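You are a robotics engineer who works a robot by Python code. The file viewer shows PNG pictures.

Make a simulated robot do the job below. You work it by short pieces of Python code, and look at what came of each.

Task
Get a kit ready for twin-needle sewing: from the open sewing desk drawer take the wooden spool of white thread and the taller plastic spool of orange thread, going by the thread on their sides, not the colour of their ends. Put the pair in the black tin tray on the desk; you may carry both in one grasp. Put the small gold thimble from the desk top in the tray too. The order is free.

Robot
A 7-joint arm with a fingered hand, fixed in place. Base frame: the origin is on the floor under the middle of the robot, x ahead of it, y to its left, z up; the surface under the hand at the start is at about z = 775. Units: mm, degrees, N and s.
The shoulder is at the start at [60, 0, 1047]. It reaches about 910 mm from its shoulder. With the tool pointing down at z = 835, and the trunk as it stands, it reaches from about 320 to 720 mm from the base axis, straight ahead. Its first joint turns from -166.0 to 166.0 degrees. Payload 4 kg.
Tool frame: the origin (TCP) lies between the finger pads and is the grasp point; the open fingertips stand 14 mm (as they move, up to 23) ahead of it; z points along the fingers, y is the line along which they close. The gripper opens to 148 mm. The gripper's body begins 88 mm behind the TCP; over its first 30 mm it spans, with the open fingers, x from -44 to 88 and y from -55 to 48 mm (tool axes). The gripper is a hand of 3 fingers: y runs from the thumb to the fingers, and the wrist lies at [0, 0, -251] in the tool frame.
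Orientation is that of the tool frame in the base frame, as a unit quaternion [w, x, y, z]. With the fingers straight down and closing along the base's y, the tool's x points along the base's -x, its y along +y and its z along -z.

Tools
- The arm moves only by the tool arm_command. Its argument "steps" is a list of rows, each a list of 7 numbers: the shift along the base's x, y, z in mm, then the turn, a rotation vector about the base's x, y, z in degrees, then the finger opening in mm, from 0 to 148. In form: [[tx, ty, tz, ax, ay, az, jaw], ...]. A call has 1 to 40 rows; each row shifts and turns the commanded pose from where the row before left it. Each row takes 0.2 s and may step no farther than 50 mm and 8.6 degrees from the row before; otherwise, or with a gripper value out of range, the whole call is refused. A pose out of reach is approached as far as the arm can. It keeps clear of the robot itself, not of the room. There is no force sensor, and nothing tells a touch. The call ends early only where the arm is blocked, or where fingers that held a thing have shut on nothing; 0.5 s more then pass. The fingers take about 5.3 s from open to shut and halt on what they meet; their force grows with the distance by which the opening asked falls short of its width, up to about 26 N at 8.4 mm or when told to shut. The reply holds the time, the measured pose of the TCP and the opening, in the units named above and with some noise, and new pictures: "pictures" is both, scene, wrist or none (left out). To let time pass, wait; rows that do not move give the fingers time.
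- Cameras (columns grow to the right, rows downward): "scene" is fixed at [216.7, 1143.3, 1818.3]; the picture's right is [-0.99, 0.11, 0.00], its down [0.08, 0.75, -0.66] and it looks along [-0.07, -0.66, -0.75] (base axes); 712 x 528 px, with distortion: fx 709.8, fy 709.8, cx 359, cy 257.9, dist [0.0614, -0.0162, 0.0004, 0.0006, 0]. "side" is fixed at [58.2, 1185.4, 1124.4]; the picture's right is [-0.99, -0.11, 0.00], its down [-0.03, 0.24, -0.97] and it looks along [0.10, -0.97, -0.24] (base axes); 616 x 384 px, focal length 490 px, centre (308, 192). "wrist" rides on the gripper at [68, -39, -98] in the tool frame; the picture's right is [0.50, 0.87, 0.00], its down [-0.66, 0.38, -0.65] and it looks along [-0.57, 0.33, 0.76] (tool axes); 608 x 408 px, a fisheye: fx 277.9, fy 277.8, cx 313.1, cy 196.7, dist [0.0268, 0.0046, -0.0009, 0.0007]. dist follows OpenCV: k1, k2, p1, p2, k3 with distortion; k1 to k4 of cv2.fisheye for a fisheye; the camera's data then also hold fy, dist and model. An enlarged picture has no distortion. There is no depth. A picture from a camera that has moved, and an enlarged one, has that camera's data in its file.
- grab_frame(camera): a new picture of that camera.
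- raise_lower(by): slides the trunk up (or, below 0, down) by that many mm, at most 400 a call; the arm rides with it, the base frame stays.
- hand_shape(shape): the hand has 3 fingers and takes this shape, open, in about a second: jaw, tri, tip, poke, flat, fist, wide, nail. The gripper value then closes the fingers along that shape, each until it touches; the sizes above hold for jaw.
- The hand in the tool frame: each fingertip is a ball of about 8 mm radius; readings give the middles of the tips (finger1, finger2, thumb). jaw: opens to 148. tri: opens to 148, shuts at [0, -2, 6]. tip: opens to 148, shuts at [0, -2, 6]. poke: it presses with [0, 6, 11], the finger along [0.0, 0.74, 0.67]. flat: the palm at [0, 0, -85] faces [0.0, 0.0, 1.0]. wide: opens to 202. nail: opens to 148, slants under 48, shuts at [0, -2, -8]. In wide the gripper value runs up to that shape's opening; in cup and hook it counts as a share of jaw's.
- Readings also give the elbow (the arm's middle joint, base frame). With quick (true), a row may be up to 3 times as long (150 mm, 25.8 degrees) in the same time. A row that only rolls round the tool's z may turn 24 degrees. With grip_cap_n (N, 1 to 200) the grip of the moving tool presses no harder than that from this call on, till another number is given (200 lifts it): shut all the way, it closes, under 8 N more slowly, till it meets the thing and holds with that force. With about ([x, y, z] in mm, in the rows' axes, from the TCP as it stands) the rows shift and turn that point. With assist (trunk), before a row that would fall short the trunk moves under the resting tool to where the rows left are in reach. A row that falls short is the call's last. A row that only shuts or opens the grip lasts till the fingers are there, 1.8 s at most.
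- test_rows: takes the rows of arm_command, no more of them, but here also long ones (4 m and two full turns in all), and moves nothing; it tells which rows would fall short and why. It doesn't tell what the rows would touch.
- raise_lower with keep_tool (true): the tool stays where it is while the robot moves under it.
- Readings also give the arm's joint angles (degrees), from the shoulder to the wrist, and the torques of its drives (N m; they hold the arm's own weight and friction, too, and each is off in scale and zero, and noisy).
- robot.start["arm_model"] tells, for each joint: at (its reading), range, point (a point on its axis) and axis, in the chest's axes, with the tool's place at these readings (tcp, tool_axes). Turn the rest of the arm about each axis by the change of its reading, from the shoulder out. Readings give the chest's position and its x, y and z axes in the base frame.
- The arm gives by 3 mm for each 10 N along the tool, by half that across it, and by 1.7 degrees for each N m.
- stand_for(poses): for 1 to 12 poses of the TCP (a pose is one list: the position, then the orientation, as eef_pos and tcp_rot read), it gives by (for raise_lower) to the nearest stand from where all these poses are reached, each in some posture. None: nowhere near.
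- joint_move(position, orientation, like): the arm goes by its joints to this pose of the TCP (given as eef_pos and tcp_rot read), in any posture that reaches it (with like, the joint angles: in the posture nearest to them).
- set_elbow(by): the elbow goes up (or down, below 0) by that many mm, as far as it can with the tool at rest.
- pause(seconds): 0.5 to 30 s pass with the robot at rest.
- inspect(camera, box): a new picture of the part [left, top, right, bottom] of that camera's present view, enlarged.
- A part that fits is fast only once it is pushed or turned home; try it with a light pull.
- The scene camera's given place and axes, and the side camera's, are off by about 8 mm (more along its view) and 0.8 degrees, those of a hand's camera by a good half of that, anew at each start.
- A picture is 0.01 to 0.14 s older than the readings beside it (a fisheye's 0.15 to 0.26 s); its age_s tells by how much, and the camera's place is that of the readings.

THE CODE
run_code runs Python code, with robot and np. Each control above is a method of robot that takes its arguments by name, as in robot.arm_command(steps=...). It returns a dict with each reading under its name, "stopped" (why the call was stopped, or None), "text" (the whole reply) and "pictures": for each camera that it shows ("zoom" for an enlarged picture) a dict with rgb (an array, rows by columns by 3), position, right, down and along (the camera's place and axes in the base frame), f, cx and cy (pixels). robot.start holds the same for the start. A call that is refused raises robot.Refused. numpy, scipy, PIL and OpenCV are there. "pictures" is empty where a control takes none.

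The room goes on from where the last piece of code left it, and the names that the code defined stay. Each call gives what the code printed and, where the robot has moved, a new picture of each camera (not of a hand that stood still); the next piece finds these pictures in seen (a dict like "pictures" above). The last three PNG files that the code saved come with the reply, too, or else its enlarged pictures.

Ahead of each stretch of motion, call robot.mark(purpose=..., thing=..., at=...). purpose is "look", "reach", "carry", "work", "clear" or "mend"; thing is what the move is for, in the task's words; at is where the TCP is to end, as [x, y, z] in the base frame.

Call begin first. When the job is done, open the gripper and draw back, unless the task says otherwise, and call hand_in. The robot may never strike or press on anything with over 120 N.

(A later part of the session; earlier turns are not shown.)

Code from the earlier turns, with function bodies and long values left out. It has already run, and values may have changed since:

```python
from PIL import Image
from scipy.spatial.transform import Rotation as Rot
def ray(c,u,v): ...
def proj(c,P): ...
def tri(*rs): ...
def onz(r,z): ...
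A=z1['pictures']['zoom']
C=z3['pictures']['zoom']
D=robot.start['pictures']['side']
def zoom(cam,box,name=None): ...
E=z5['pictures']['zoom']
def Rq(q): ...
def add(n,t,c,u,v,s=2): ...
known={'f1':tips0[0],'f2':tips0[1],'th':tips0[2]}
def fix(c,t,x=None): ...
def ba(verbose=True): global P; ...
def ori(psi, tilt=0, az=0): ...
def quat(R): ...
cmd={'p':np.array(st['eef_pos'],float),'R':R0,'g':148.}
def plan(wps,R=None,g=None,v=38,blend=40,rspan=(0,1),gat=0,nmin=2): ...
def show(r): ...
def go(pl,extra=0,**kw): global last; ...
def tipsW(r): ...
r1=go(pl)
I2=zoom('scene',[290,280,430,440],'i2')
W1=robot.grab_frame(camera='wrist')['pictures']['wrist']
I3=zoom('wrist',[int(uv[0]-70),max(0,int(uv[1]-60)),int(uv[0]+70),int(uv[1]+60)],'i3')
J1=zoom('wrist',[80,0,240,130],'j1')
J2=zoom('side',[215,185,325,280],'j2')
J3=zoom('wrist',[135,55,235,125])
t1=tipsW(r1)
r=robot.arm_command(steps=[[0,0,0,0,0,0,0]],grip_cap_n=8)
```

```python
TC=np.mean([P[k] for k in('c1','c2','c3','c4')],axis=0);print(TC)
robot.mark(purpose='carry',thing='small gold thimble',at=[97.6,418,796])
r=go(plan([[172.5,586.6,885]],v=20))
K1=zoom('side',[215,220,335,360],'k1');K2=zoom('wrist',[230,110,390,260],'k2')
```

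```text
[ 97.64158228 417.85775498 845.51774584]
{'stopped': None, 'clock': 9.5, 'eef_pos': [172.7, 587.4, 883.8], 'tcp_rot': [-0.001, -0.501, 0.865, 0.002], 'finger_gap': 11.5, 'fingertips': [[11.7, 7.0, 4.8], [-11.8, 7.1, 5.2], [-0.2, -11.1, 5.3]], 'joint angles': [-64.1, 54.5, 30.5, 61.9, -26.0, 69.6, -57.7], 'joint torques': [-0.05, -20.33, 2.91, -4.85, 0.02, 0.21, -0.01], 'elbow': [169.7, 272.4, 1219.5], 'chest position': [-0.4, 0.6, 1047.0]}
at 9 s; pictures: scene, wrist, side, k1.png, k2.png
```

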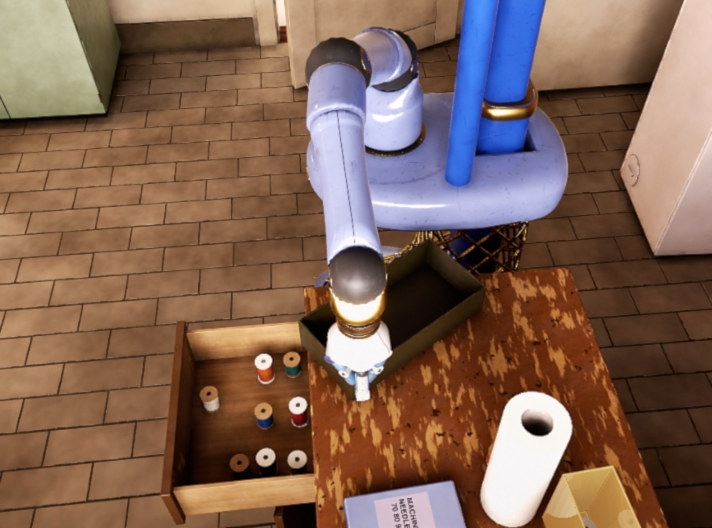

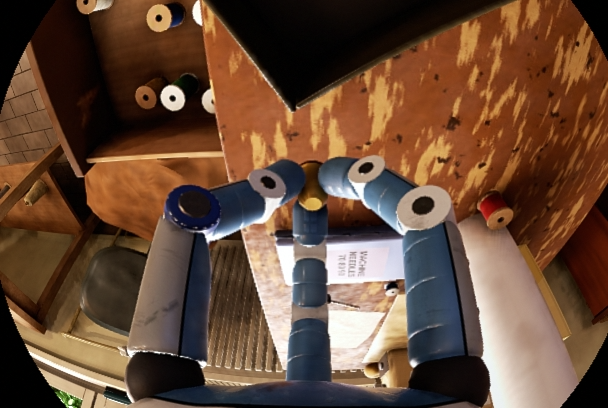

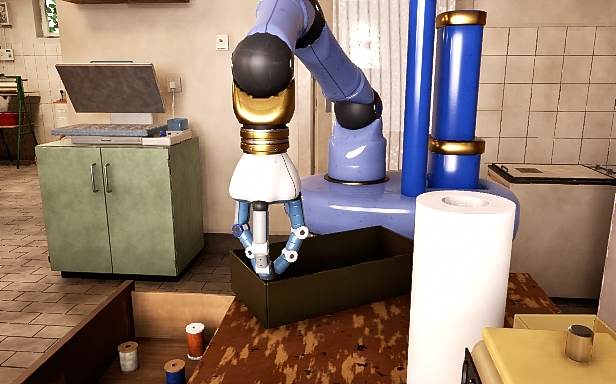

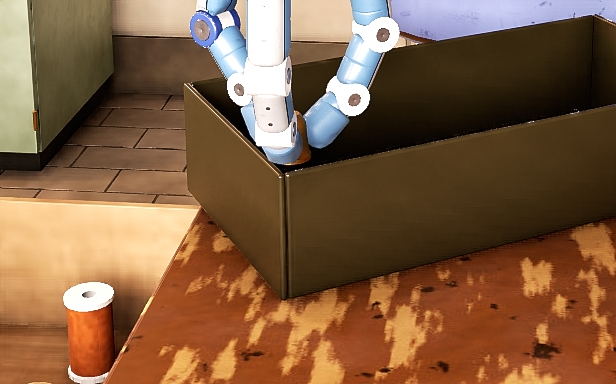

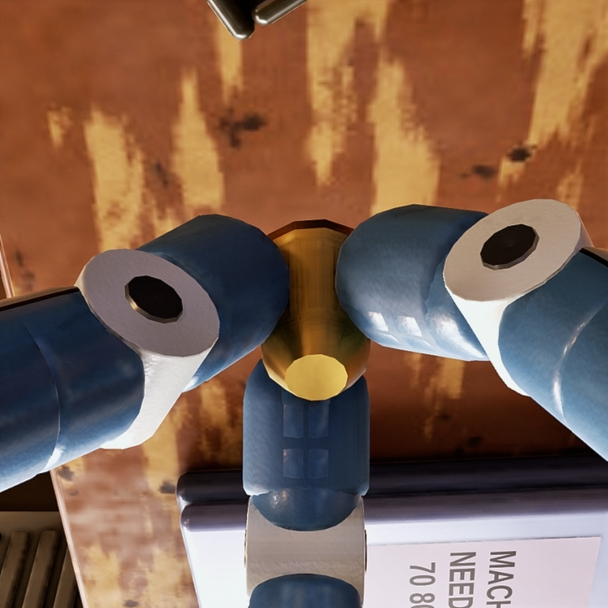

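```python
pl=plan([[97.6,418,892],[97.6,418,796]],v=26,blend=35)
t=robot.test_rows(steps=pl[0]);print(t['text'])
if 'every row' in t['text']:
    r=go(pl)
    K3=zoom('wrist',[230,110,390,260],'k2')
```

```text
every row is in reach
fingertips at the last pose, as now bent (base frame): [[86.0, 411.0, 791.0], [98.0, 431.0, 791.0], [107.0, 412.0, 791.0]]
{'stopped': None, 'clock': 12.4, 'eef_pos': [97.1, 417.4, 795.9], 'tcp_rot': [-0.002, -0.501, 0.865, 0.001], 'finger_gap': 11.7, 'fingertips': [[11.7, 7.0, 4.8], [-11.8, 7.1, 5.2], [-0.2, -11.1, 5.3]], 'joint angles': [-61.7, 37.7, 28.3, 114.5, -29.9, 35.1, -40.2], 'joint torques': [0.5, -14.29, 2.03, -2.24, -0.13, 0.05, 0.03], 'elbow': [153.8, 210.5, 1294.6], 'chest position': [-0.5, 0.4, 1047.1]}
at 12 s; pictures: scene, wrist, side, k2.png
```

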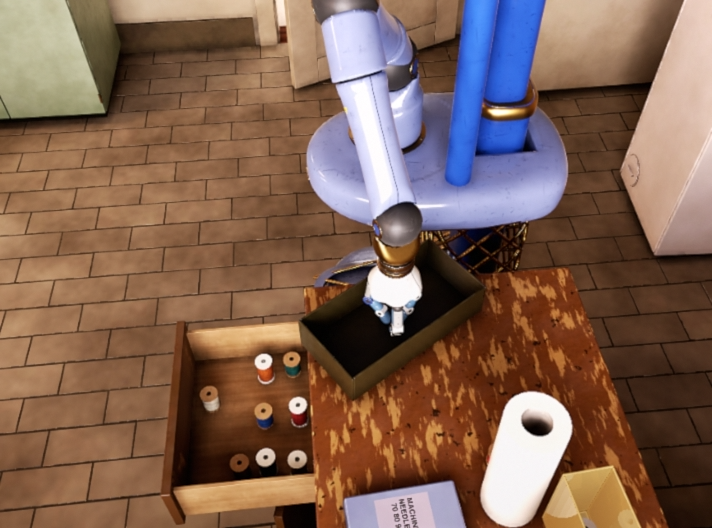

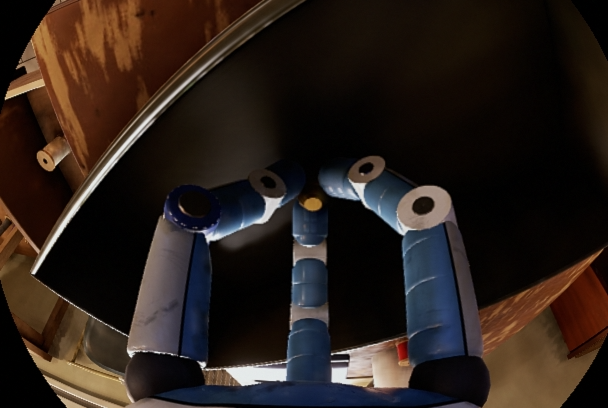

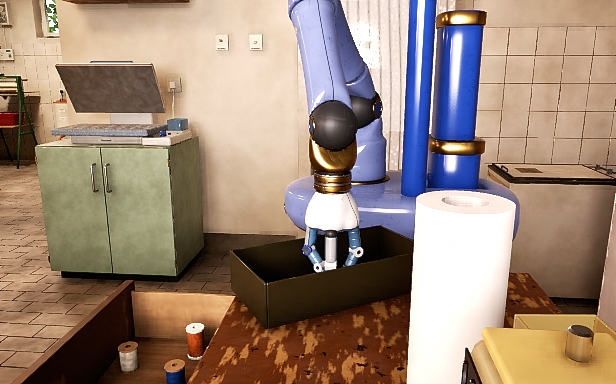

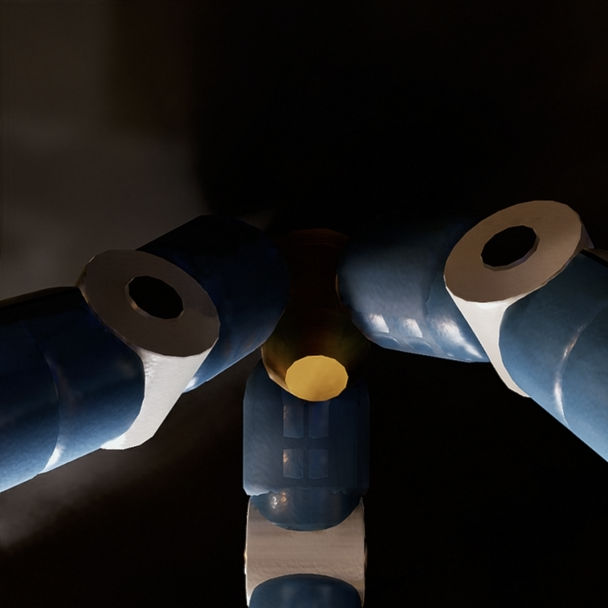

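```python
def handpts(g):
    tip=np.array([8+g/2,6.]);dist=np.array([44+.43*(g-40),-10.5]);mid=np.array([55.4+.17*(g-40),-43]);base=np.array([38,-88.])
    pts=[];rad=[]
    for az in (30,150,270):
        e=np.array([np.cos(np.radians(az)),np.sin(np.radians(az)),0]);l=np.array([-e[1],e[0],0]);z=np.array([0,0,1.])
        for a,b in((tip,dist),(dist,mid),(mid,base)):
            for t in np.linspace(0,1,6):
                q=a+(b-a)*t;pts.append(e*q[0]+z*q[1]);rad.append(9.3)
        for c,rr,w in((dist,7.5,10),(mid,8.5,11)):
            for th in np.linspace(0,2*np.pi,12,endpoint=False):
                for s in(-1,1): pts.append(e*(c[0]+rr*np.cos(th))+z*(c[1]+rr*np.sin(th))+l*w*s);rad.append(0)
    for th in np.linspace(0,2*np.pi,24,endpoint=False):
        for zz in(-88,-115,-150,-200): pts.append([48*np.cos(th),48*np.sin(th),zz]);rad.append(0)
    pts.append([72,-42,-108]);rad.append(24)
    return np.array(pts),np.array(rad)
def sdbox(p,lo,hi):
    q=np.maximum(np.array(lo)-p,p-np.array(hi));return np.linalg.norm(np.maximum(q,0),axis=1)+np.minimum(q.max(1),0)
def sdcyl(p,c,r,z0,z1):
    q=np.c_[np.linalg.norm(p[:,:2]-np.array(c)[:2],axis=1)-r,np.maximum(z0-p[:,2],p[:,2]-z1)]
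    return np.linalg.norm(np.maximum(q,0),axis=1)+np.minimum(q.max(1),0)
teal=onz(ray(fix(A,'scene'),492.5,96),676.5);red=onz(ray(fix(A,'scene'),513.5,248),689.5);print(teal,red,onz(ray(fix(A,'scene'),399,103),689.5))
U=(P['c1']-P['c4']+P['c2']-P['c3']);U[2]=0;U/=np.linalg.norm(U);V=np.array([-U[1],U[0],0])
HL=((P['c1']+P['c2'])/2-TC)@U;HW=((P['c1']+P['c4'])/2-TC)@V;print(U,HL,HW)
_hp={}
def clear(p,R,g,extra={}):
    if g not in _hp:_hp[g]=handpts(g)
    h,rad=_hp[g];w=R.apply(h)+p
    tl=np.c_[abs((w-TC)@U),abs((w-TC)@V),w[:,2]]
    d={'front':sdbox(w,[476,335,600],[496,690,746]),'sidew':sdbox(w,[200,346,600],[476,359,727]),'desk':sdbox(w,[-200,312,735],[252,1200,776]),
       'tray':np.minimum(sdbox(tl,[HL-2,-9,776],[HL+2,HW+2,846]),sdbox(tl,[-9,HW-2,776],[HL+2,HW+2,846])),
       'teal':sdcyl(w,teal,16,634,677),'blue':sdcyl(w,P['blue'],16,634,677),'red':sdcyl(w,red,16,634,690)}
    for k,v in extra.items(): d[k]=sdcyl(w,*v)
    return {k:round(float((v-rad).min()),1) for k,v in d.items()}
def gp(c,z,R): return np.array([c[0],c[1],z])-R.apply([0,0,5.5])
for name,z,psis in(('orange',674,range(60,111,5)),('white',660,range(20,41,5))):
    for tilt in(0,5,8,12,15):
        best=max(((min(clear(gp(P[name],z,ori(ps,tilt,az)),ori(ps,tilt,az),45).values()),ps,az) for ps in psis for az in range(0,360,15)))
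        R=ori(best[1],tilt,best[2]);print(name,tilt,best,clear(gp(P[name],z,R),R,45))
```

```text
[286.4 403.1 676.5] [277.5 509.4 689.5] [338.5 410.9 689.5]
[0.83870312 0.54458891 0.        ] 146.79022944643035 74.17048341609653
orange 0 (2.3, 70, 345) {'front': 73.0, 'sidew': 2.3, 'desk': 31.7, 'tray': 30.3, 'teal': 3.5, 'blue': 27.6, 'red': 46.8}
orange 5 (4.5, 70, 45) {'front': 70.1, 'sidew': 5.5, 'desk': 33.6, 'tray': 35.8, 'teal': 4.5, 'blue': 26.0, 'red': 46.1}
orange 8 (6.2, 75, 90) {'front': 72.2, 'sidew': 6.2, 'desk': 33.7, 'tray': 26.5, 'teal': 6.9, 'blue': 24.6, 'red': 37.5}
orange 12 (8.2, 75, 60) {'front': 67.5, 'sidew': 9.5, 'desk': 38.5, 'tray': 37.4, 'teal': 8.2, 'blue': 23.7, 'red': 39.1}
orange 15 (10.3, 80, 75) {'front': 68.8, 'sidew': 10.3, 'desk': 40.1, 'tray': 34.1, 'teal': 10.7, 'blue': 24.0, 'red': 32.8}
white 0 (-5.3, 30, 345) {'front': -5.3, 'sidew': 31.3, 'desk': 122.0, 'tray': 117.8, 'teal': 89.3, 'blue': 41.6, 'red': 89.9}
white 5 (-0.9, 30, 180) {'front': -0.9, 'sidew': 28.0, 'desk': 112.3, 'tray': 108.8, 'teal': 84.6, 'blue': 37.7, 'red': 85.2}
white 8 (1.8, 30, 180) {'front': 1.8, 'sidew': 25.7, 'desk': 106.7, 'tray': 102.5, 'teal': 81.8, 'blue': 34.6, 'red': 82.8}
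white 12 (4.9, 30, 180) {'front': 4.9, 'sidew': 22.4, 'desk': 99.4, 'tray': 88.7, 'teal': 78.4, 'blue': 31.1, 'red': 80.0}
white 15 (6.0, 30, 180) {'front': 6.0, 'sidew': 19.8, 'desk': 94.1, 'tray': 78.8, 'teal': 76.2, 'blue': 28.8, 'red': 78.4}
at 12 s; pictures: none, as the robot has not moved
```

```python
def check(pl,g=None,extra={}):
    p=cmd['p'].copy();R=cmd['R'];m={}
    for row in pl[0]:
        for k in range(3):
            p=p+np.array(row[:3])/3;R=Rot.from_rotvec(np.radians(row[3:6])/3)*R
            for a,b in clear(p,R,g or row[6],extra).items(): m[a]=min(m.get(a,1e9),b)
    t=robot.test_rows(steps=pl[0])['text'];print(len(pl[0]),m,t.split('\n')[0])
    return min(m.values())>3 and 'every row' in t
robot.mark(purpose='clear',thing='small gold thimble',at=[97.6,418,850])
r=robot.arm_command(steps=[[0,0,0,0,0,0,32]]);cmd['g']=32;print(r['finger_gap'])
go(plan([[97.6,418,850]],v=25))
Ro=ori(78,12,70);go_=gp(P['orange'],674,Ro);print(go_)
pl=plan([[100,418,895],[go_[0]+4,go_[1]+4,895],go_+[1,3,75]],Ro,45,v=36,blend=50,rspan=(.08,.85))
if check(pl):
    robot.mark(purpose='reach',thing='taller plastic spool of orange thread',at=go_.round(1).tolist())
    r2=go(pl)
    L1=zoom('wrist',[220,60,420,240],'l1');L2=zoom('side',[140,270,250,384],'l2');L3=zoom('scene',[280,230,500,410],'l3')
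```

```text
32.3
{'stopped': None, 'clock': 14.9, 'eef_pos': [98.4, 418.2, 849.0], 'tcp_rot': [0.0, -0.502, 0.865, 0.002], 'finger_gap': 32.4, 'fingertips': [[21.2, 12.5, 6.0], [-19.8, 11.8, 5.4], [-0.5, -24.4, 5.6]], 'joint angles': [-57.7, 31.3, 33.2, 113.6, -25.0, 42.0, -44.2], 'joint torques': [0.57, -12.65, 2.31, -3.93, 0.03, 0.16, -0.08], 'elbow': [154.0, 181.3, 1318.1], 'chest position': [-0.4, 0.5, 1047.0]}
[338.77187935 412.37216946 679.3798118 ]
14 {'front': 81.0, 'sidew': 33.7, 'desk': 45.5, 'tray': 25.3, 'teal': 69.7, 'blue': 73.4, 'red': 76.0} every row is in reach
{'stopped': None, 'clock': 18.2, 'eef_pos': [340.9, 414.8, 754.2], 'tcp_rot': [-0.087, -0.625, 0.773, -0.056], 'finger_gap': 45.5, 'fingertips': [[26.5, 15.2, 5.5], [-26.6, 14.5, 6.6], [-0.2, -30.7, 6.4]], 'joint angles': [-39.5, 59.9, 29.1, 79.8, -32.1, 61.0, -90.1], 'joint torques': [0.74, -19.14, 2.61, -2.96, -0.11, 0.14, 0.06], 'elbow': [284.5, 208.3, 1186.5], 'chest position': [-0.3, 0.5, 1047.0]}
at 18 s; pictures: scene, wrist, side, l1.png, l2.png, l3.png
```

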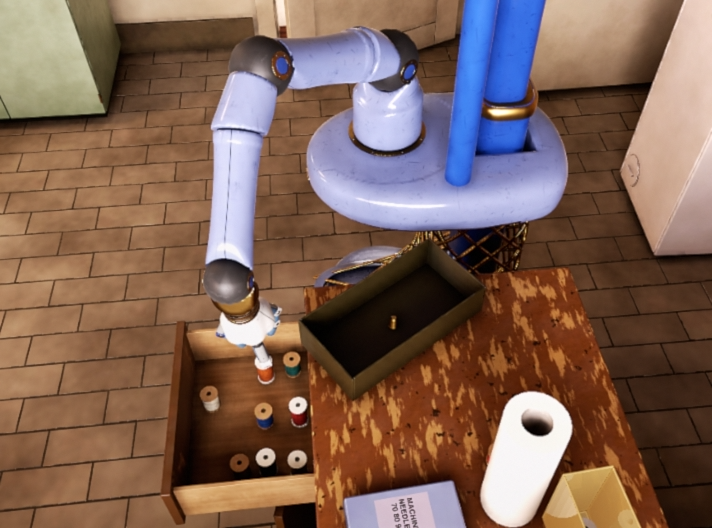

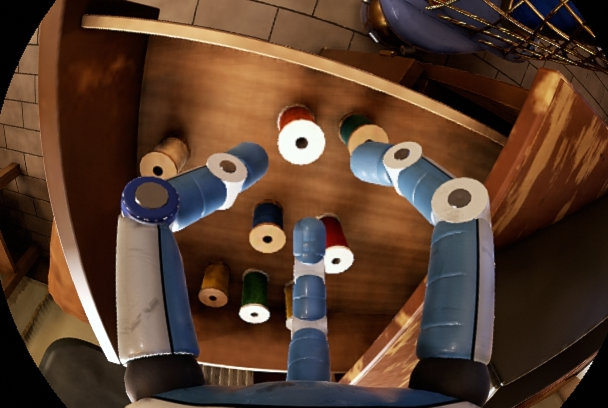

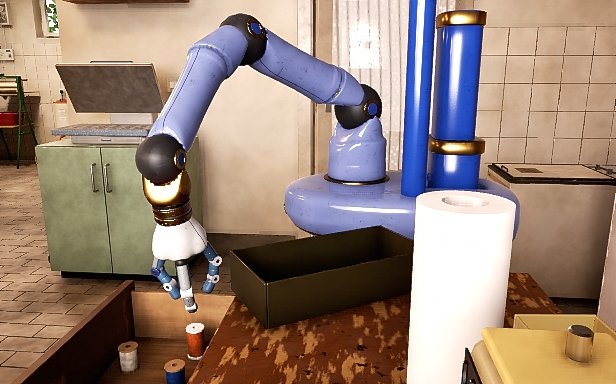

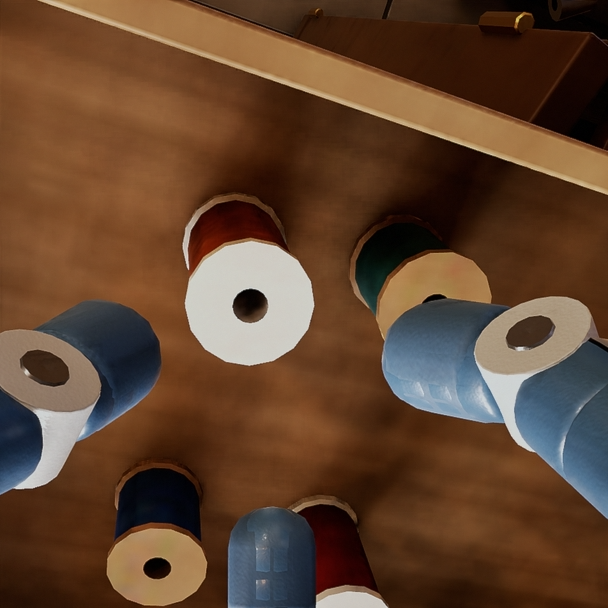

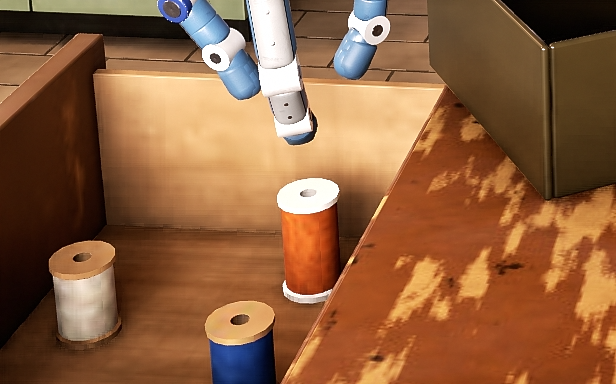

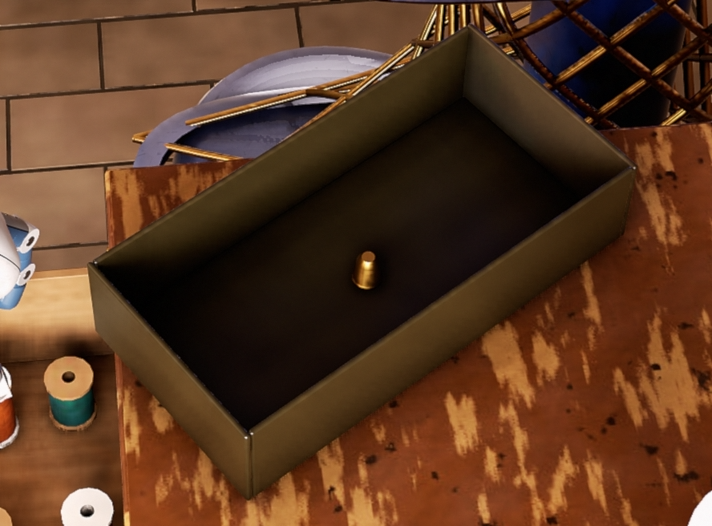

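```python
M1=zoom('wrist',[190,245,330,335]);Image.fromarray(((M1['rgb']/255.)**0.6*255).astype('uint8')).save('m1.png')
M2=zoom('wrist',[60,5,220,195],'m2')
add('orange','wrist',L1,250,305.5,2);add('blue','wrist',L1,157,568,2)
ba()
Lf=fix(L1,'wrist')
print('wall',onz(ray(Lf,66,0),727),onz(ray(Lf,607,194),727),'teal',onz(ray(Lf,435,309),676.5),'orange',onz(ray(Lf,250,305.5),P['orange'][2]),onz(ray(Lf,185,305),689.5),onz(ray(Lf,314,305),689.5))
```

```text
{'scene': array([ 4.17, -1.16, -8.41, -0.67, -1.14, -0.27]), 'side': array([ 1.66, -0.93,  8.48,  0.36,  0.13,  0.34]), 'wrist': array([ 2.44, -2.14, -4.83,  0.52, -0.09, -0.36])} cost 12.30586561142189
blue [341.7 508.5 676.6] [0.8 0.9 1.5]
c1 [180.2 560.3 845.6] [0.8 1.  1.2]
c1b [181.4 562.2 778.6] [1.1 2.5 3.1]
c2 [262.4 437.1 845. ] [1.1 1.5 1.6]
c3 [ 15.9 275.7 845. ] [1.1 1.5 1.7]
c4 [-64.5 400.5 846.5] [1.  1.2 2.1]
darkwood [382.3 602.  676.1] [1.3 1.2 2.3]
desk [252.5 313.3 773.8] [1.6 1.9 2.5]
dfloor [479.2 361.4 634.4] [2.4 4.2 4.6]
dnear [476.2 657.6 726.2] [1.7 1.3 2.3]
dtop [477.6 360.8 727.4] [2.2 3.9 3.9]
green [336.  603.1 689. ] [1.2 1.1 2.4]
k1 [132.  571.5 776.3] [0.8 0.9 1.8]
k2 [123.5 619.  775.8] [0.8 0.9 1.6]
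k3 [134.5 559.  775.6] [0.8 0.9 1.8]
k4 [185.  611.4 775.8] [0.8 0.9 1.6]
orange [340.  412.9 690.3] [0.9 0.9 1.7]
thim [172.7 587.1 797.9] [0.7 0.9 1.1]
third [283.2 611.9 688.8] [1.2 1.2 2.6]
white [440.7 463.1 676.5] [1.3 1.3 2.2]
[]
wall [388.3 361.3 727. ] [287.1 362.4 727. ] teal [288.3 405.1 676.5] orange [340.1 413.  690.3] [355.4 417.3 689.5] [324.6 409.  689.5]
at 18 s; pictures: m1.png, m2.png
```

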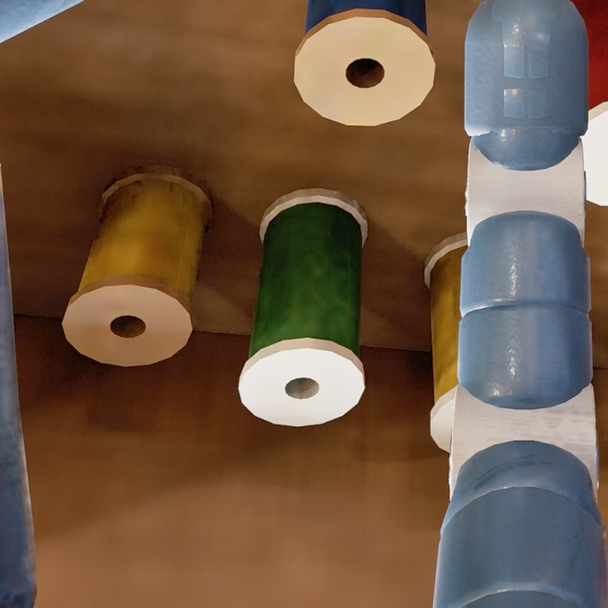

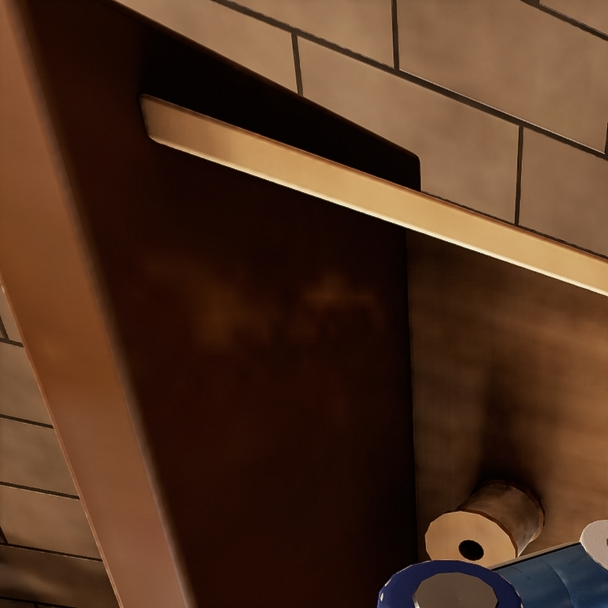

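```python
add('white','wrist',M2,471,550,2);add('dtop','wrist',M2,150,140,3);add('green','wrist',M1,301.5,387.5,3);add('darkwood','wrist',M1,127.5,326,3)
ba(False);print(P['orange'],P['white'],P['dtop'],P['dnear'],P['dfloor'])
go_=gp(P['orange'],673,Ro)-[0.4,-0.2,0]
robot.mark(purpose='reach',thing='taller plastic spool of orange thread',at=go_.round(1).tolist())
r=go(plan([go_+[0,0,35],go_],v=17,blend=15))
N1=zoom('wrist',[220,110,420,280],'n1');N2=zoom('side',[150,290,240,384],'n2')
```

```text
[339.99069321 412.96543016 690.47798598] [440.28069368 463.8783127  677.51794673] [476.72782917 362.96464219 729.06643622] [476.01206129 658.03981425 726.59066699] [478.95313955 362.11672458 635.16284222]
{'stopped': None, 'clock': 19.8, 'eef_pos': [340.4, 412.4, 677.2], 'tcp_rot': [-0.088, -0.625, 0.773, -0.057], 'finger_gap': 45.5, 'fingertips': [[26.5, 15.2, 5.5], [-26.6, 14.5, 6.6], [-0.2, -30.7, 6.4]], 'joint angles': [-41.3, 68.7, 26.3, 76.5, -34.7, 55.3, -89.2], 'joint torques': [0.33, -20.18, 2.84, -2.87, -0.13, 0.2, 0.01], 'elbow': [293.0, 229.9, 1140.1], 'chest position': [-0.3, 0.6, 1047.0]}
at 20 s; pictures: scene, wrist, side, n1.png, n2.png
```

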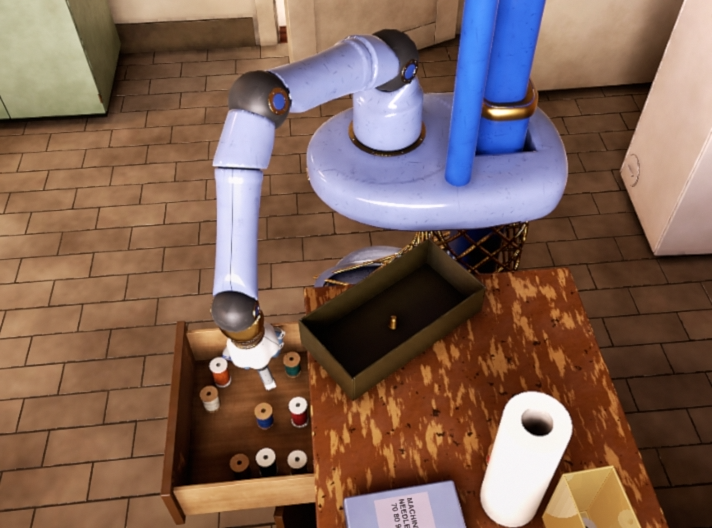

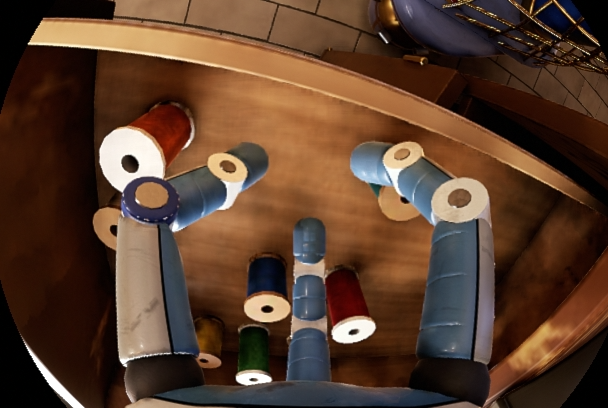

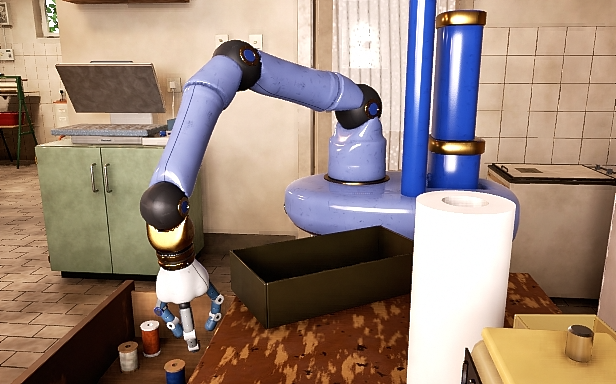

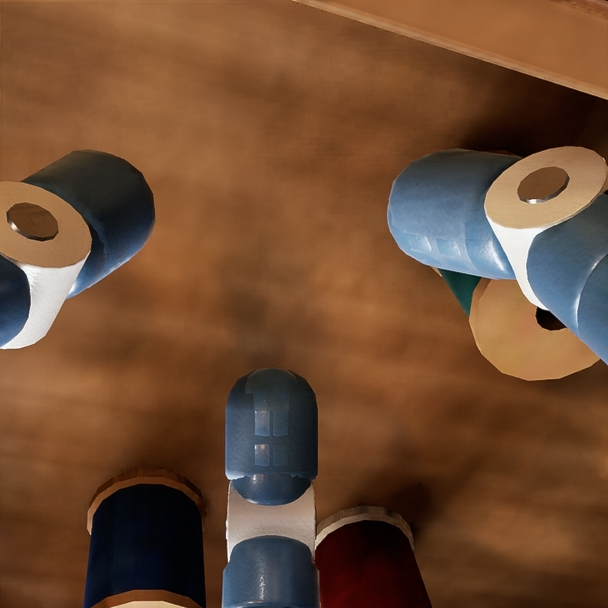

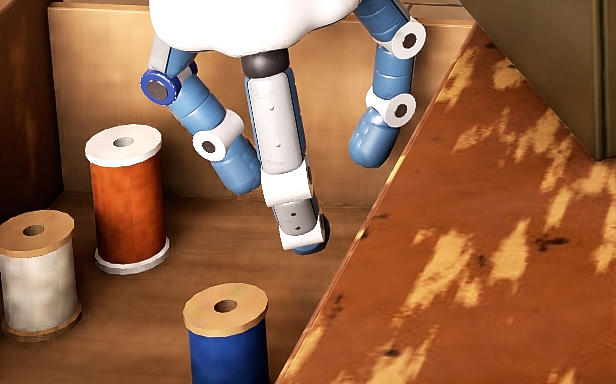

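```python
O1=zoom('wrist',[70,80,230,260],'o1');O2=zoom('scene',[170,330,330,490],'o2');O3=zoom('side',[100,290,300,384],'o3')
```

```text
at 20 s; pictures: o1.png, o2.png, o3.png
```

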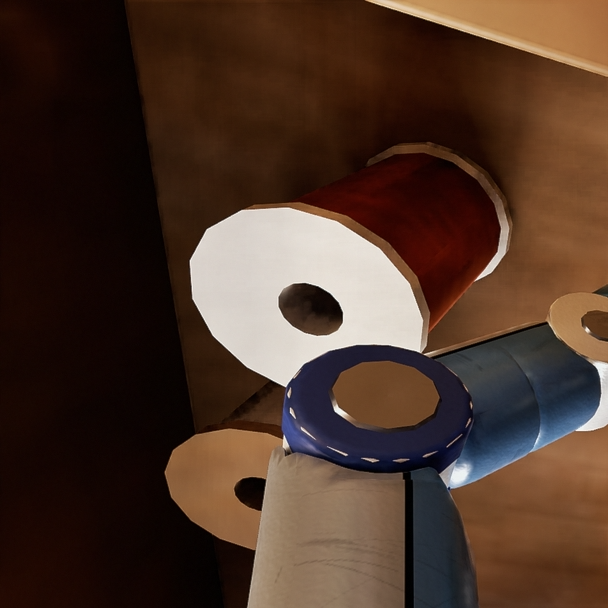

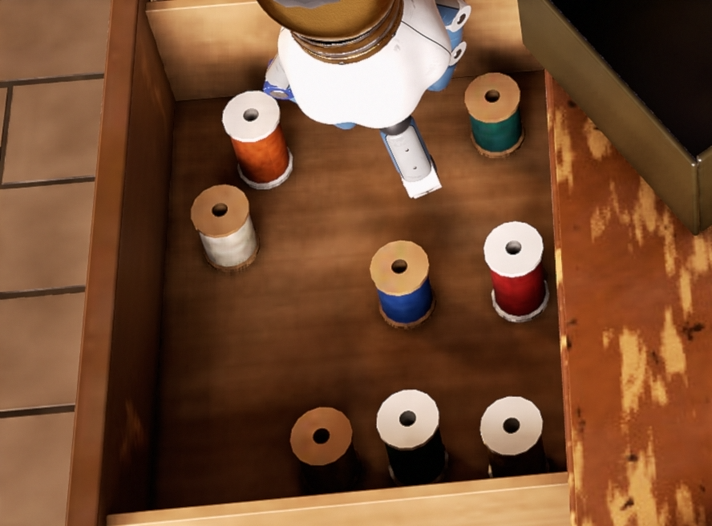

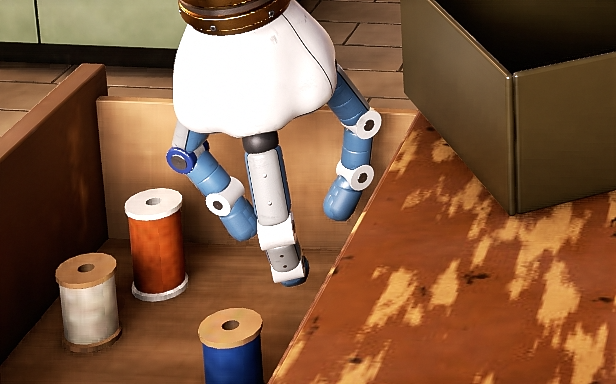

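```python
add('orange2','wrist',O1,310.5,308.5,4);add('orange2','scene',O2,250.5,115);add('orange2','side',O3,153,201);add('white','wrist',O1,257,494,5)
ba()
teal=np.array([288.3,405.1,677])
def clear(p,R,g,extra={}):
    if g not in _hp:_hp[g]=handpts(g)
    h,rad=_hp[g];w=R.apply(h)+p
    tl=np.c_[abs((w-TC)@U),abs((w-TC)@V),w[:,2]]
    d={'front':sdbox(w,[477,335,600],[497,690,747]),'sidew':sdbox(w,[200,348,600],[477,362,728]),'desk':sdbox(w,[-200,312,735],[253,1200,776]),
       'tray':np.minimum(sdbox(tl,[HL-2,-9,776],[HL+2,HW+2,846]),sdbox(tl,[-9,HW-2,776],[HL+2,HW+2,846])),
       'teal':sdcyl(w,teal,16,634,677),'blue':sdcyl(w,P['blue'],16,634,677),'red':sdcyl(w,red,16,634,690)}
    for k,v in extra.items(): d[k]=sdcyl(w,*v)
    return {k:round(float((v-rad).min()),1) for k,v in d.items()}
TC=np.mean([P[k] for k in('c1','c2','c3','c4')],axis=0)
exW={'white':(P['white'],16,634,677.5)}
for tilt in(0,5,8,10,12,15):
    best=max(((min(clear(gp(P['orange2'],674,ori(ps,tilt,az)),ori(ps,tilt,az),45,exW).values()),ps,az) for ps in range(60,116,3) for az in range(60,200,15)))
    R=ori(best[1],tilt,best[2]);print(tilt,best,clear(gp(P['orange2'],674,R),R,45,exW))
```

```text
{'scene': array([ 2.69, -2.1 , -8.16, -0.73, -1.06, -0.29]), 'side': array([ 1.06, -1.5 ,  8.42,  0.29,  0.18,  0.29]), 'wrist': array([ 2.16, -2.14, -4.79,  0.49,  0.02, -0.36])} cost 16.39728151486351
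blue [341.4 508.8 676.3] [0.8 0.9 1.5]
c1 [180.1 560.6 845.5] [0.8 0.9 1.1]
c1b [181.2 562.6 778.4] [1.1 2.5 3.1]
c2 [262.1 437.8 845. ] [1.  1.4 1.5]
c3 [ 15.7 276.4 845.1] [1.  1.4 1.6]
c4 [-64.6 401.  846.6] [1.  1.2 2.1]
darkwood [382.1 602.7 676.3] [0.9 1.  1.6]
desk [252.  314.3 774.1] [1.5 1.7 2.4]
dfloor [478.6 361.8 633.7] [2.3 4.1 4.4]
dnear [475.9 658.  726. ] [1.6 1.2 2.3]
dtop [476.9 362.9 728.7] [1.3 0.9 2.2]
green [336.1 603.7 688.9] [0.9 1.  1.6]
k1 [131.8 571.7 775.9] [0.8 0.9 1.7]
k2 [123.3 619.3 775.5] [0.8 0.9 1.6]
k3 [134.3 559.2 775.1] [0.8 0.9 1.8]
k4 [184.9 611.6 775.5] [0.8 0.9 1.6]
orange [339.8 413.2 689.7] [0.8 0.9 1.7]
orange2 [422.2 412.3 689. ] [0.9 1.  1.7]
thim [172.6 587.4 797.8] [0.7 0.8 1.1]
third [282.9 612.3 688.5] [1.1 1.2 2.5]
white [440.1 463.8 676.5] [0.9 0.9 1.6]
[]
0 (-6.8, 60, 195) {'front': -6.8, 'sidew': 8.4, 'desk': 108.4, 'tray': 111.8, 'teal': 68.4, 'blue': 68.0, 'red': 125.1, 'white': -1.7}
5 (-2.3, 60, 180) {'front': -2.3, 'sidew': 8.4, 'desk': 105.2, 'tray': 98.5, 'teal': 65.9, 'blue': 66.7, 'red': 121.2, 'white': -1.3}
8 (-0.4, 60, 195) {'front': 0.2, 'sidew': 6.5, 'desk': 103.7, 'tray': 89.8, 'teal': 62.7, 'blue': 66.6, 'red': 119.9, 'white': -0.4}
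10 (1.1, 63, 195) {'front': 1.1, 'sidew': 3.8, 'desk': 102.1, 'tray': 83.4, 'teal': 62.4, 'blue': 64.2, 'red': 115.6, 'white': 1.2}
12 (2.2, 66, 180) {'front': 2.6, 'sidew': 3.3, 'desk': 97.6, 'tray': 73.0, 'teal': 62.1, 'blue': 60.7, 'red': 109.7, 'white': 2.2}
15 (2.7, 69, 165) {'front': 4.6, 'sidew': 4.0, 'desk': 91.5, 'tray': 62.0, 'teal': 62.0, 'blue': 53.4, 'red': 103.5, 'white': 2.7}
at 20 s; pictures: none, as the robot has not moved
```

```python
exO={'orange':(P['orange2'],16,634,690)}
for tilt in(12,14,16):
    R=ori(30,tilt,180);print('white',tilt,clear(gp(P['white'],660,R),R,45,exO))
for tilt in(8,10,12,15):
    best=max(((min(clear(gp(P['orange2'],673,ori(ps,tilt,az)),ori(ps,tilt,az),45).values()),ps,az) for ps in range(39,64,2) for az in range(90,180,10)))
    R=ori(best[1],tilt,best[2]);print('orange',tilt,best,clear(gp(P['orange2'],673,R),R,45))
Rw=ori(30,14,180);gw=gp(P['white'],660,Rw)+[-1,0,0];print(gw)
pl=plan([[341,417,752],gw+[-14,0,88],gw+[-3,0,48]],Rw,45,v=26,blend=35,rspan=(.2,.88))
print(check(pl,extra={**exO,**exW}))
```

```text
white 12 {'front': 5.2, 'sidew': 21.3, 'desk': 99.1, 'tray': 88.9, 'teal': 77.6, 'blue': 30.6, 'red': 79.8, 'orange': 11.3}
white 14 {'front': 5.9, 'sidew': 19.5, 'desk': 95.5, 'tray': 82.3, 'teal': 76.1, 'blue': 29.0, 'red': 78.6, 'orange': 10.5}
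white 16 {'front': 6.6, 'sidew': 17.8, 'desk': 92.1, 'tray': 75.8, 'teal': 74.8, 'blue': 27.6, 'red': 77.6, 'orange': 9.7}
orange 8 (4.4, 49, 140) {'front': 4.4, 'sidew': 4.6, 'desk': 101.4, 'tray': 92.2, 'teal': 60.3, 'blue': 73.9, 'red': 114.8}
orange 10 (5.8, 49, 140) {'front': 5.9, 'sidew': 5.8, 'desk': 100.5, 'tray': 86.2, 'teal': 58.5, 'blue': 72.9, 'red': 113.1}
orange 12 (7.2, 49, 140) {'front': 7.5, 'sidew': 7.2, 'desk': 99.7, 'tray': 80.3, 'teal': 56.8, 'blue': 71.2, 'red': 111.4}
orange 15 (9.9, 49, 140) {'front': 10.0, 'sidew': 9.9, 'desk': 98.4, 'tray': 72.1, 'teal': 54.3, 'blue': 68.8, 'red': 107.5}
[437.77067067 463.77531764 665.33662649]
12 {'front': 9.9, 'sidew': 7.4, 'desk': 37.3, 'tray': 34.6, 'teal': 9.1, 'blue': 24.4, 'red': 36.4, 'orange': 9.8, 'white': 19.3} every row is in reach
True
at 20 s; pictures: scene, wrist, side
```

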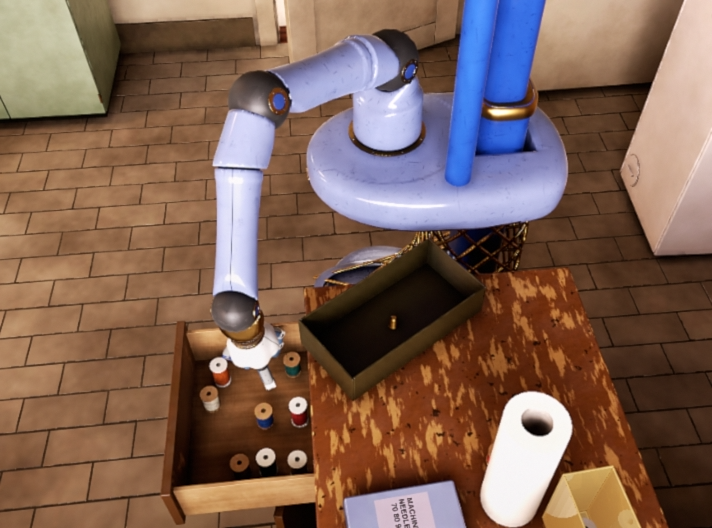

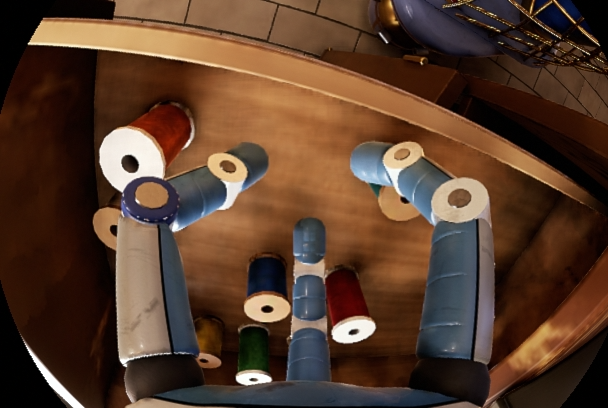

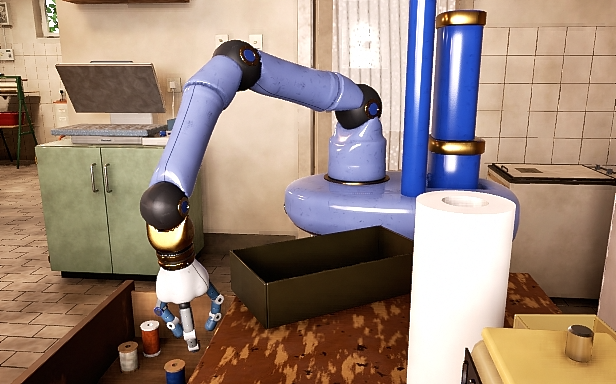

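```python
robot.mark(purpose='reach',thing='wooden spool of white thread',at=gw.round(1).tolist())
r3=go(pl);print(cmd['p'])
Q1=zoom('wrist',[180,50,420,260],'q1');Q2=zoom('side',[90,270,230,384],'q2')
print(proj(fix(Q1,'wrist'),[P['white'],P['orange2']]))
```

```text
{'stopped': None, 'clock': 22.6, 'eef_pos': [434.1, 463.7, 712.7], 'tcp_rot': [0.117, -0.257, 0.959, -0.033], 'finger_gap': 45.5, 'fingertips': [[26.5, 15.2, 5.5], [-26.6, 14.5, 6.6], [-0.2, -30.7, 6.4]], 'joint angles': [-50.2, 62.8, 9.5, 75.1, -32.9, 38.7, -40.8], 'joint torques': [0.1, -20.09, 0.26, -3.53, -0.21, -0.08, -0.03], 'elbow': [258.6, 250.3, 1170.0], 'chest position': [-0.3, 0.6, 1047.0]}
[434.77067067 463.77531764 713.33662649]
[[352.9303056  317.15991072]
 [285.62410529 116.65625221]]
at 23 s; pictures: scene, wrist, side, q1.png, q2.png
```

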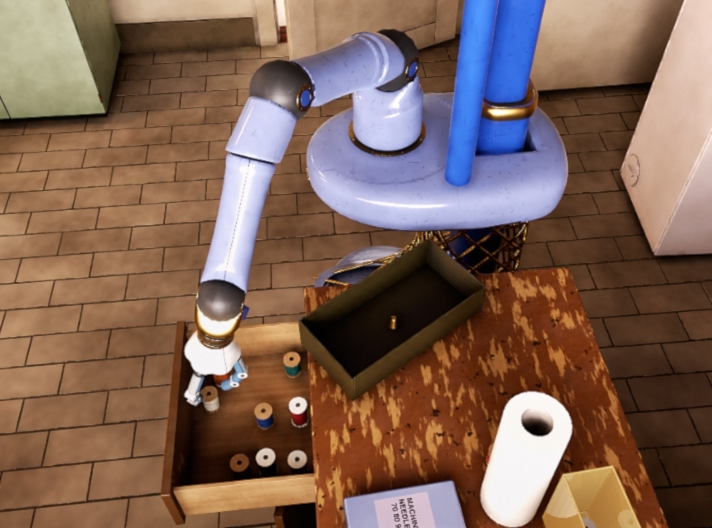

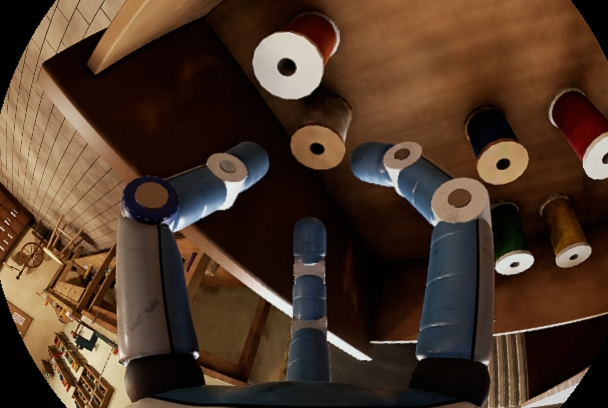

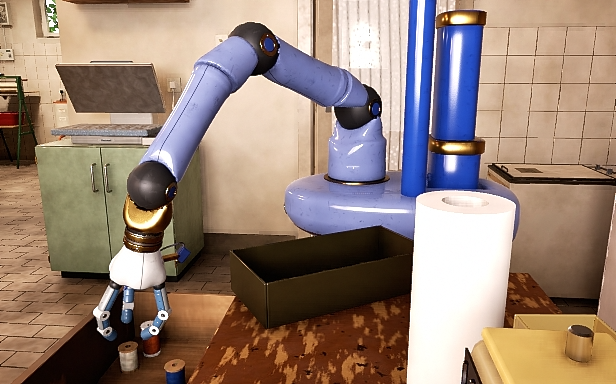

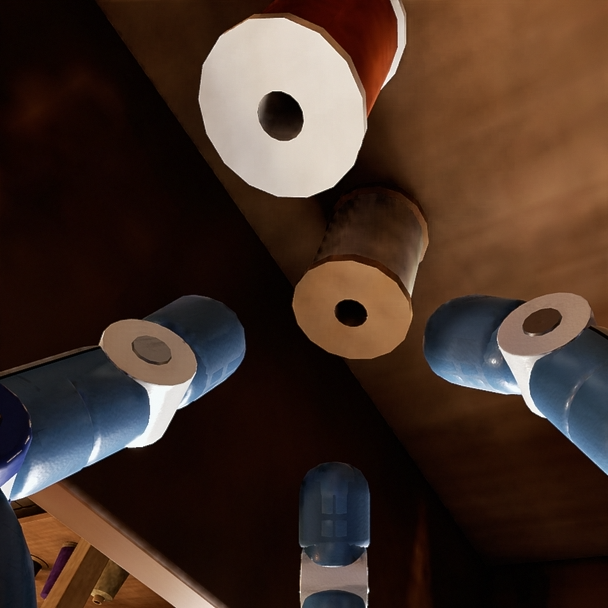

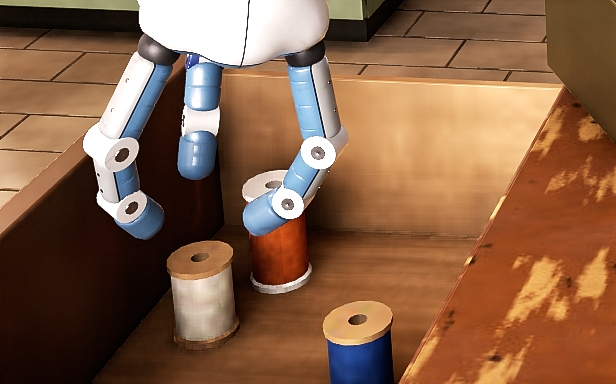

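```python
add('white','wrist',Q1,351,313,2);add('orange2','wrist',Q1,281,115.5,3);ba(False);print(P['white'],P['orange2'])
Qf=fix(Q1,'wrist');print('front wall',onz(ray(Qf,95,0),634),onz(ray(Qf,490,560),634),onz(ray(Qf,42,482),746),onz(ray(Qf,228,607),746))
gw=gp(P['white'],660,Rw)+[-0.8,0,0]
r=go(plan([gw+[0,0,28],gw],v=14,blend=10))
Q3=zoom('wrist',[180,50,420,260],'q1');Q4=zoom('side',[90,290,200,384],'q2')
print(proj(fix(Q3,'wrist'),[P['white']]),tipsW(r))
```

```text
[439.928761   463.12880588 675.91573933] [422.06942156 411.86624343 688.88854731]
front wall [477.3 375.9 634. ] [472.9 645.7 634. ] [473.9 435.  746. ] [466.6 482.8 746. ]
{'stopped': None, 'clock': 24.2, 'eef_pos': [438.5, 463.2, 665.5], 'tcp_rot': [0.117, -0.258, 0.958, -0.033], 'finger_gap': 45.5, 'fingertips': [[26.5, 15.2, 5.5], [-26.6, 14.5, 6.6], [-0.2, -30.7, 6.4]], 'joint angles': [-50.7, 69.1, 8.2, 71.6, -33.8, 35.7, -39.9], 'joint torques': [-0.03, -21.05, 0.04, -3.93, -0.22, -0.02, 0.0], 'elbow': [265.1, 254.3, 1130.6], 'chest position': [-0.4, 0.5, 1047.0]}
[[312.64846528 447.87890675]] [[410.18197248 463.00955674 652.78807454]
 [455.35796402 489.08392063 662.81640126]
 [455.1651028  436.7398162  663.12870887]]
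at 24 s; pictures: scene, wrist, side, q1.png, q2.png
```

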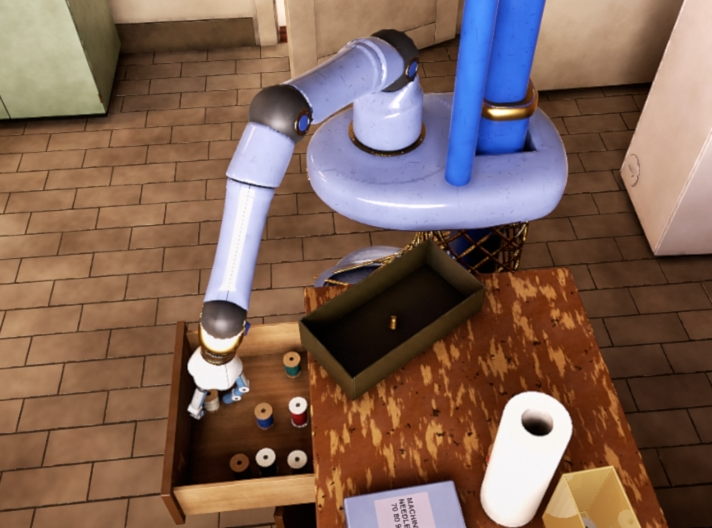

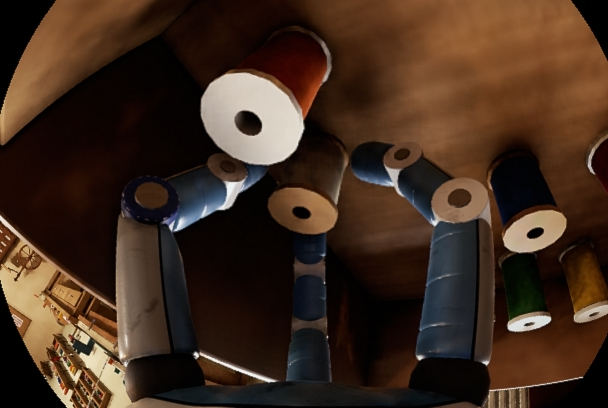

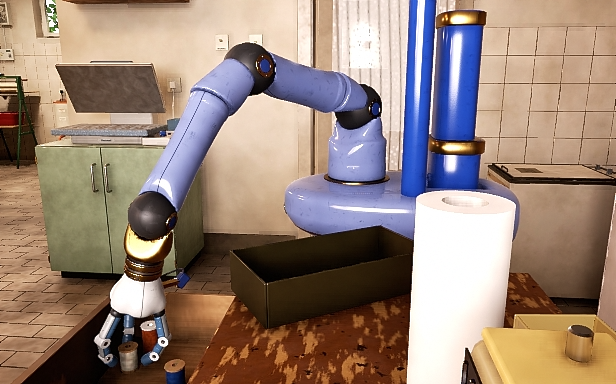

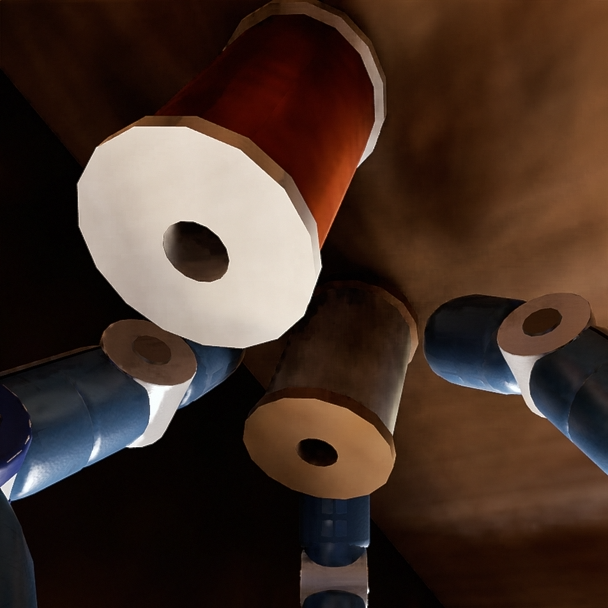

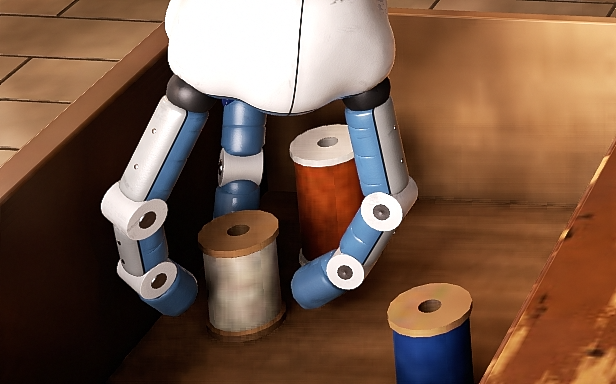

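```python
rg=robot.arm_command(steps=[[0,0,0,0,0,0,0]],grip_cap_n=8);cmd['g']=0;show(rg)
Q5=zoom('wrist',[180,50,420,260],'q5')
if 20<rg['finger_gap']<36:
    robot.mark(purpose='carry',thing='wooden spool of white thread',at=[44,384,810])
    r4=go(plan([gw+[-2,0,50],gw+[-12,0,125]],v=20))
    Q6=zoom('wrist',[180,50,420,260],'q6')
    uv=proj(fix(D,'side'),r4['eef_pos'])[0].astype(int)
    Q7=zoom('side',[int(uv[0]-50),int(uv[1]-30),int(uv[0]+50),int(uv[1]+35)],'q7')
```

```text
{'stopped': None, 'clock': 25.7, 'eef_pos': [438.6, 463.1, 665.5], 'tcp_rot': [0.117, -0.257, 0.959, -0.033], 'finger_gap': 30.6, 'fingertips': [[18.8, 10.4, 4.6], [-17.6, 10.7, 4.7], [0.1, -22.0, 5.5]], 'joint angles': [-50.7, 69.1, 8.2, 71.6, -33.8, 35.7, -39.9], 'joint torques': [0.18, -21.13, 0.38, -3.76, -0.2, 0.09, -0.05], 'elbow': [265.1, 254.3, 1130.6], 'chest position': [-0.3, 0.5, 1047.0]}
{'stopped': None, 'clock': 27.9, 'eef_pos': [425.3, 462.5, 790.2], 'tcp_rot': [0.118, -0.257, 0.959, -0.032], 'finger_gap': 30.6, 'fingertips': [[18.8, 10.4, 4.6], [-17.6, 10.7, 4.7], [0.1, -22.0, 5.5]], 'joint angles': [-49.2, 53.2, 11.9, 79.2, -31.0, 44.4, -42.6], 'joint torques': [0.49, -18.59, 1.29, -4.4, -0.21, 0.12, -0.11], 'elbow': [241.7, 226.5, 1218.7], 'chest position': [-0.3, 0.5, 1047.0]}
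at 28 s; pictures: scene, wrist, side, q5.png, q6.png, q7.png
```

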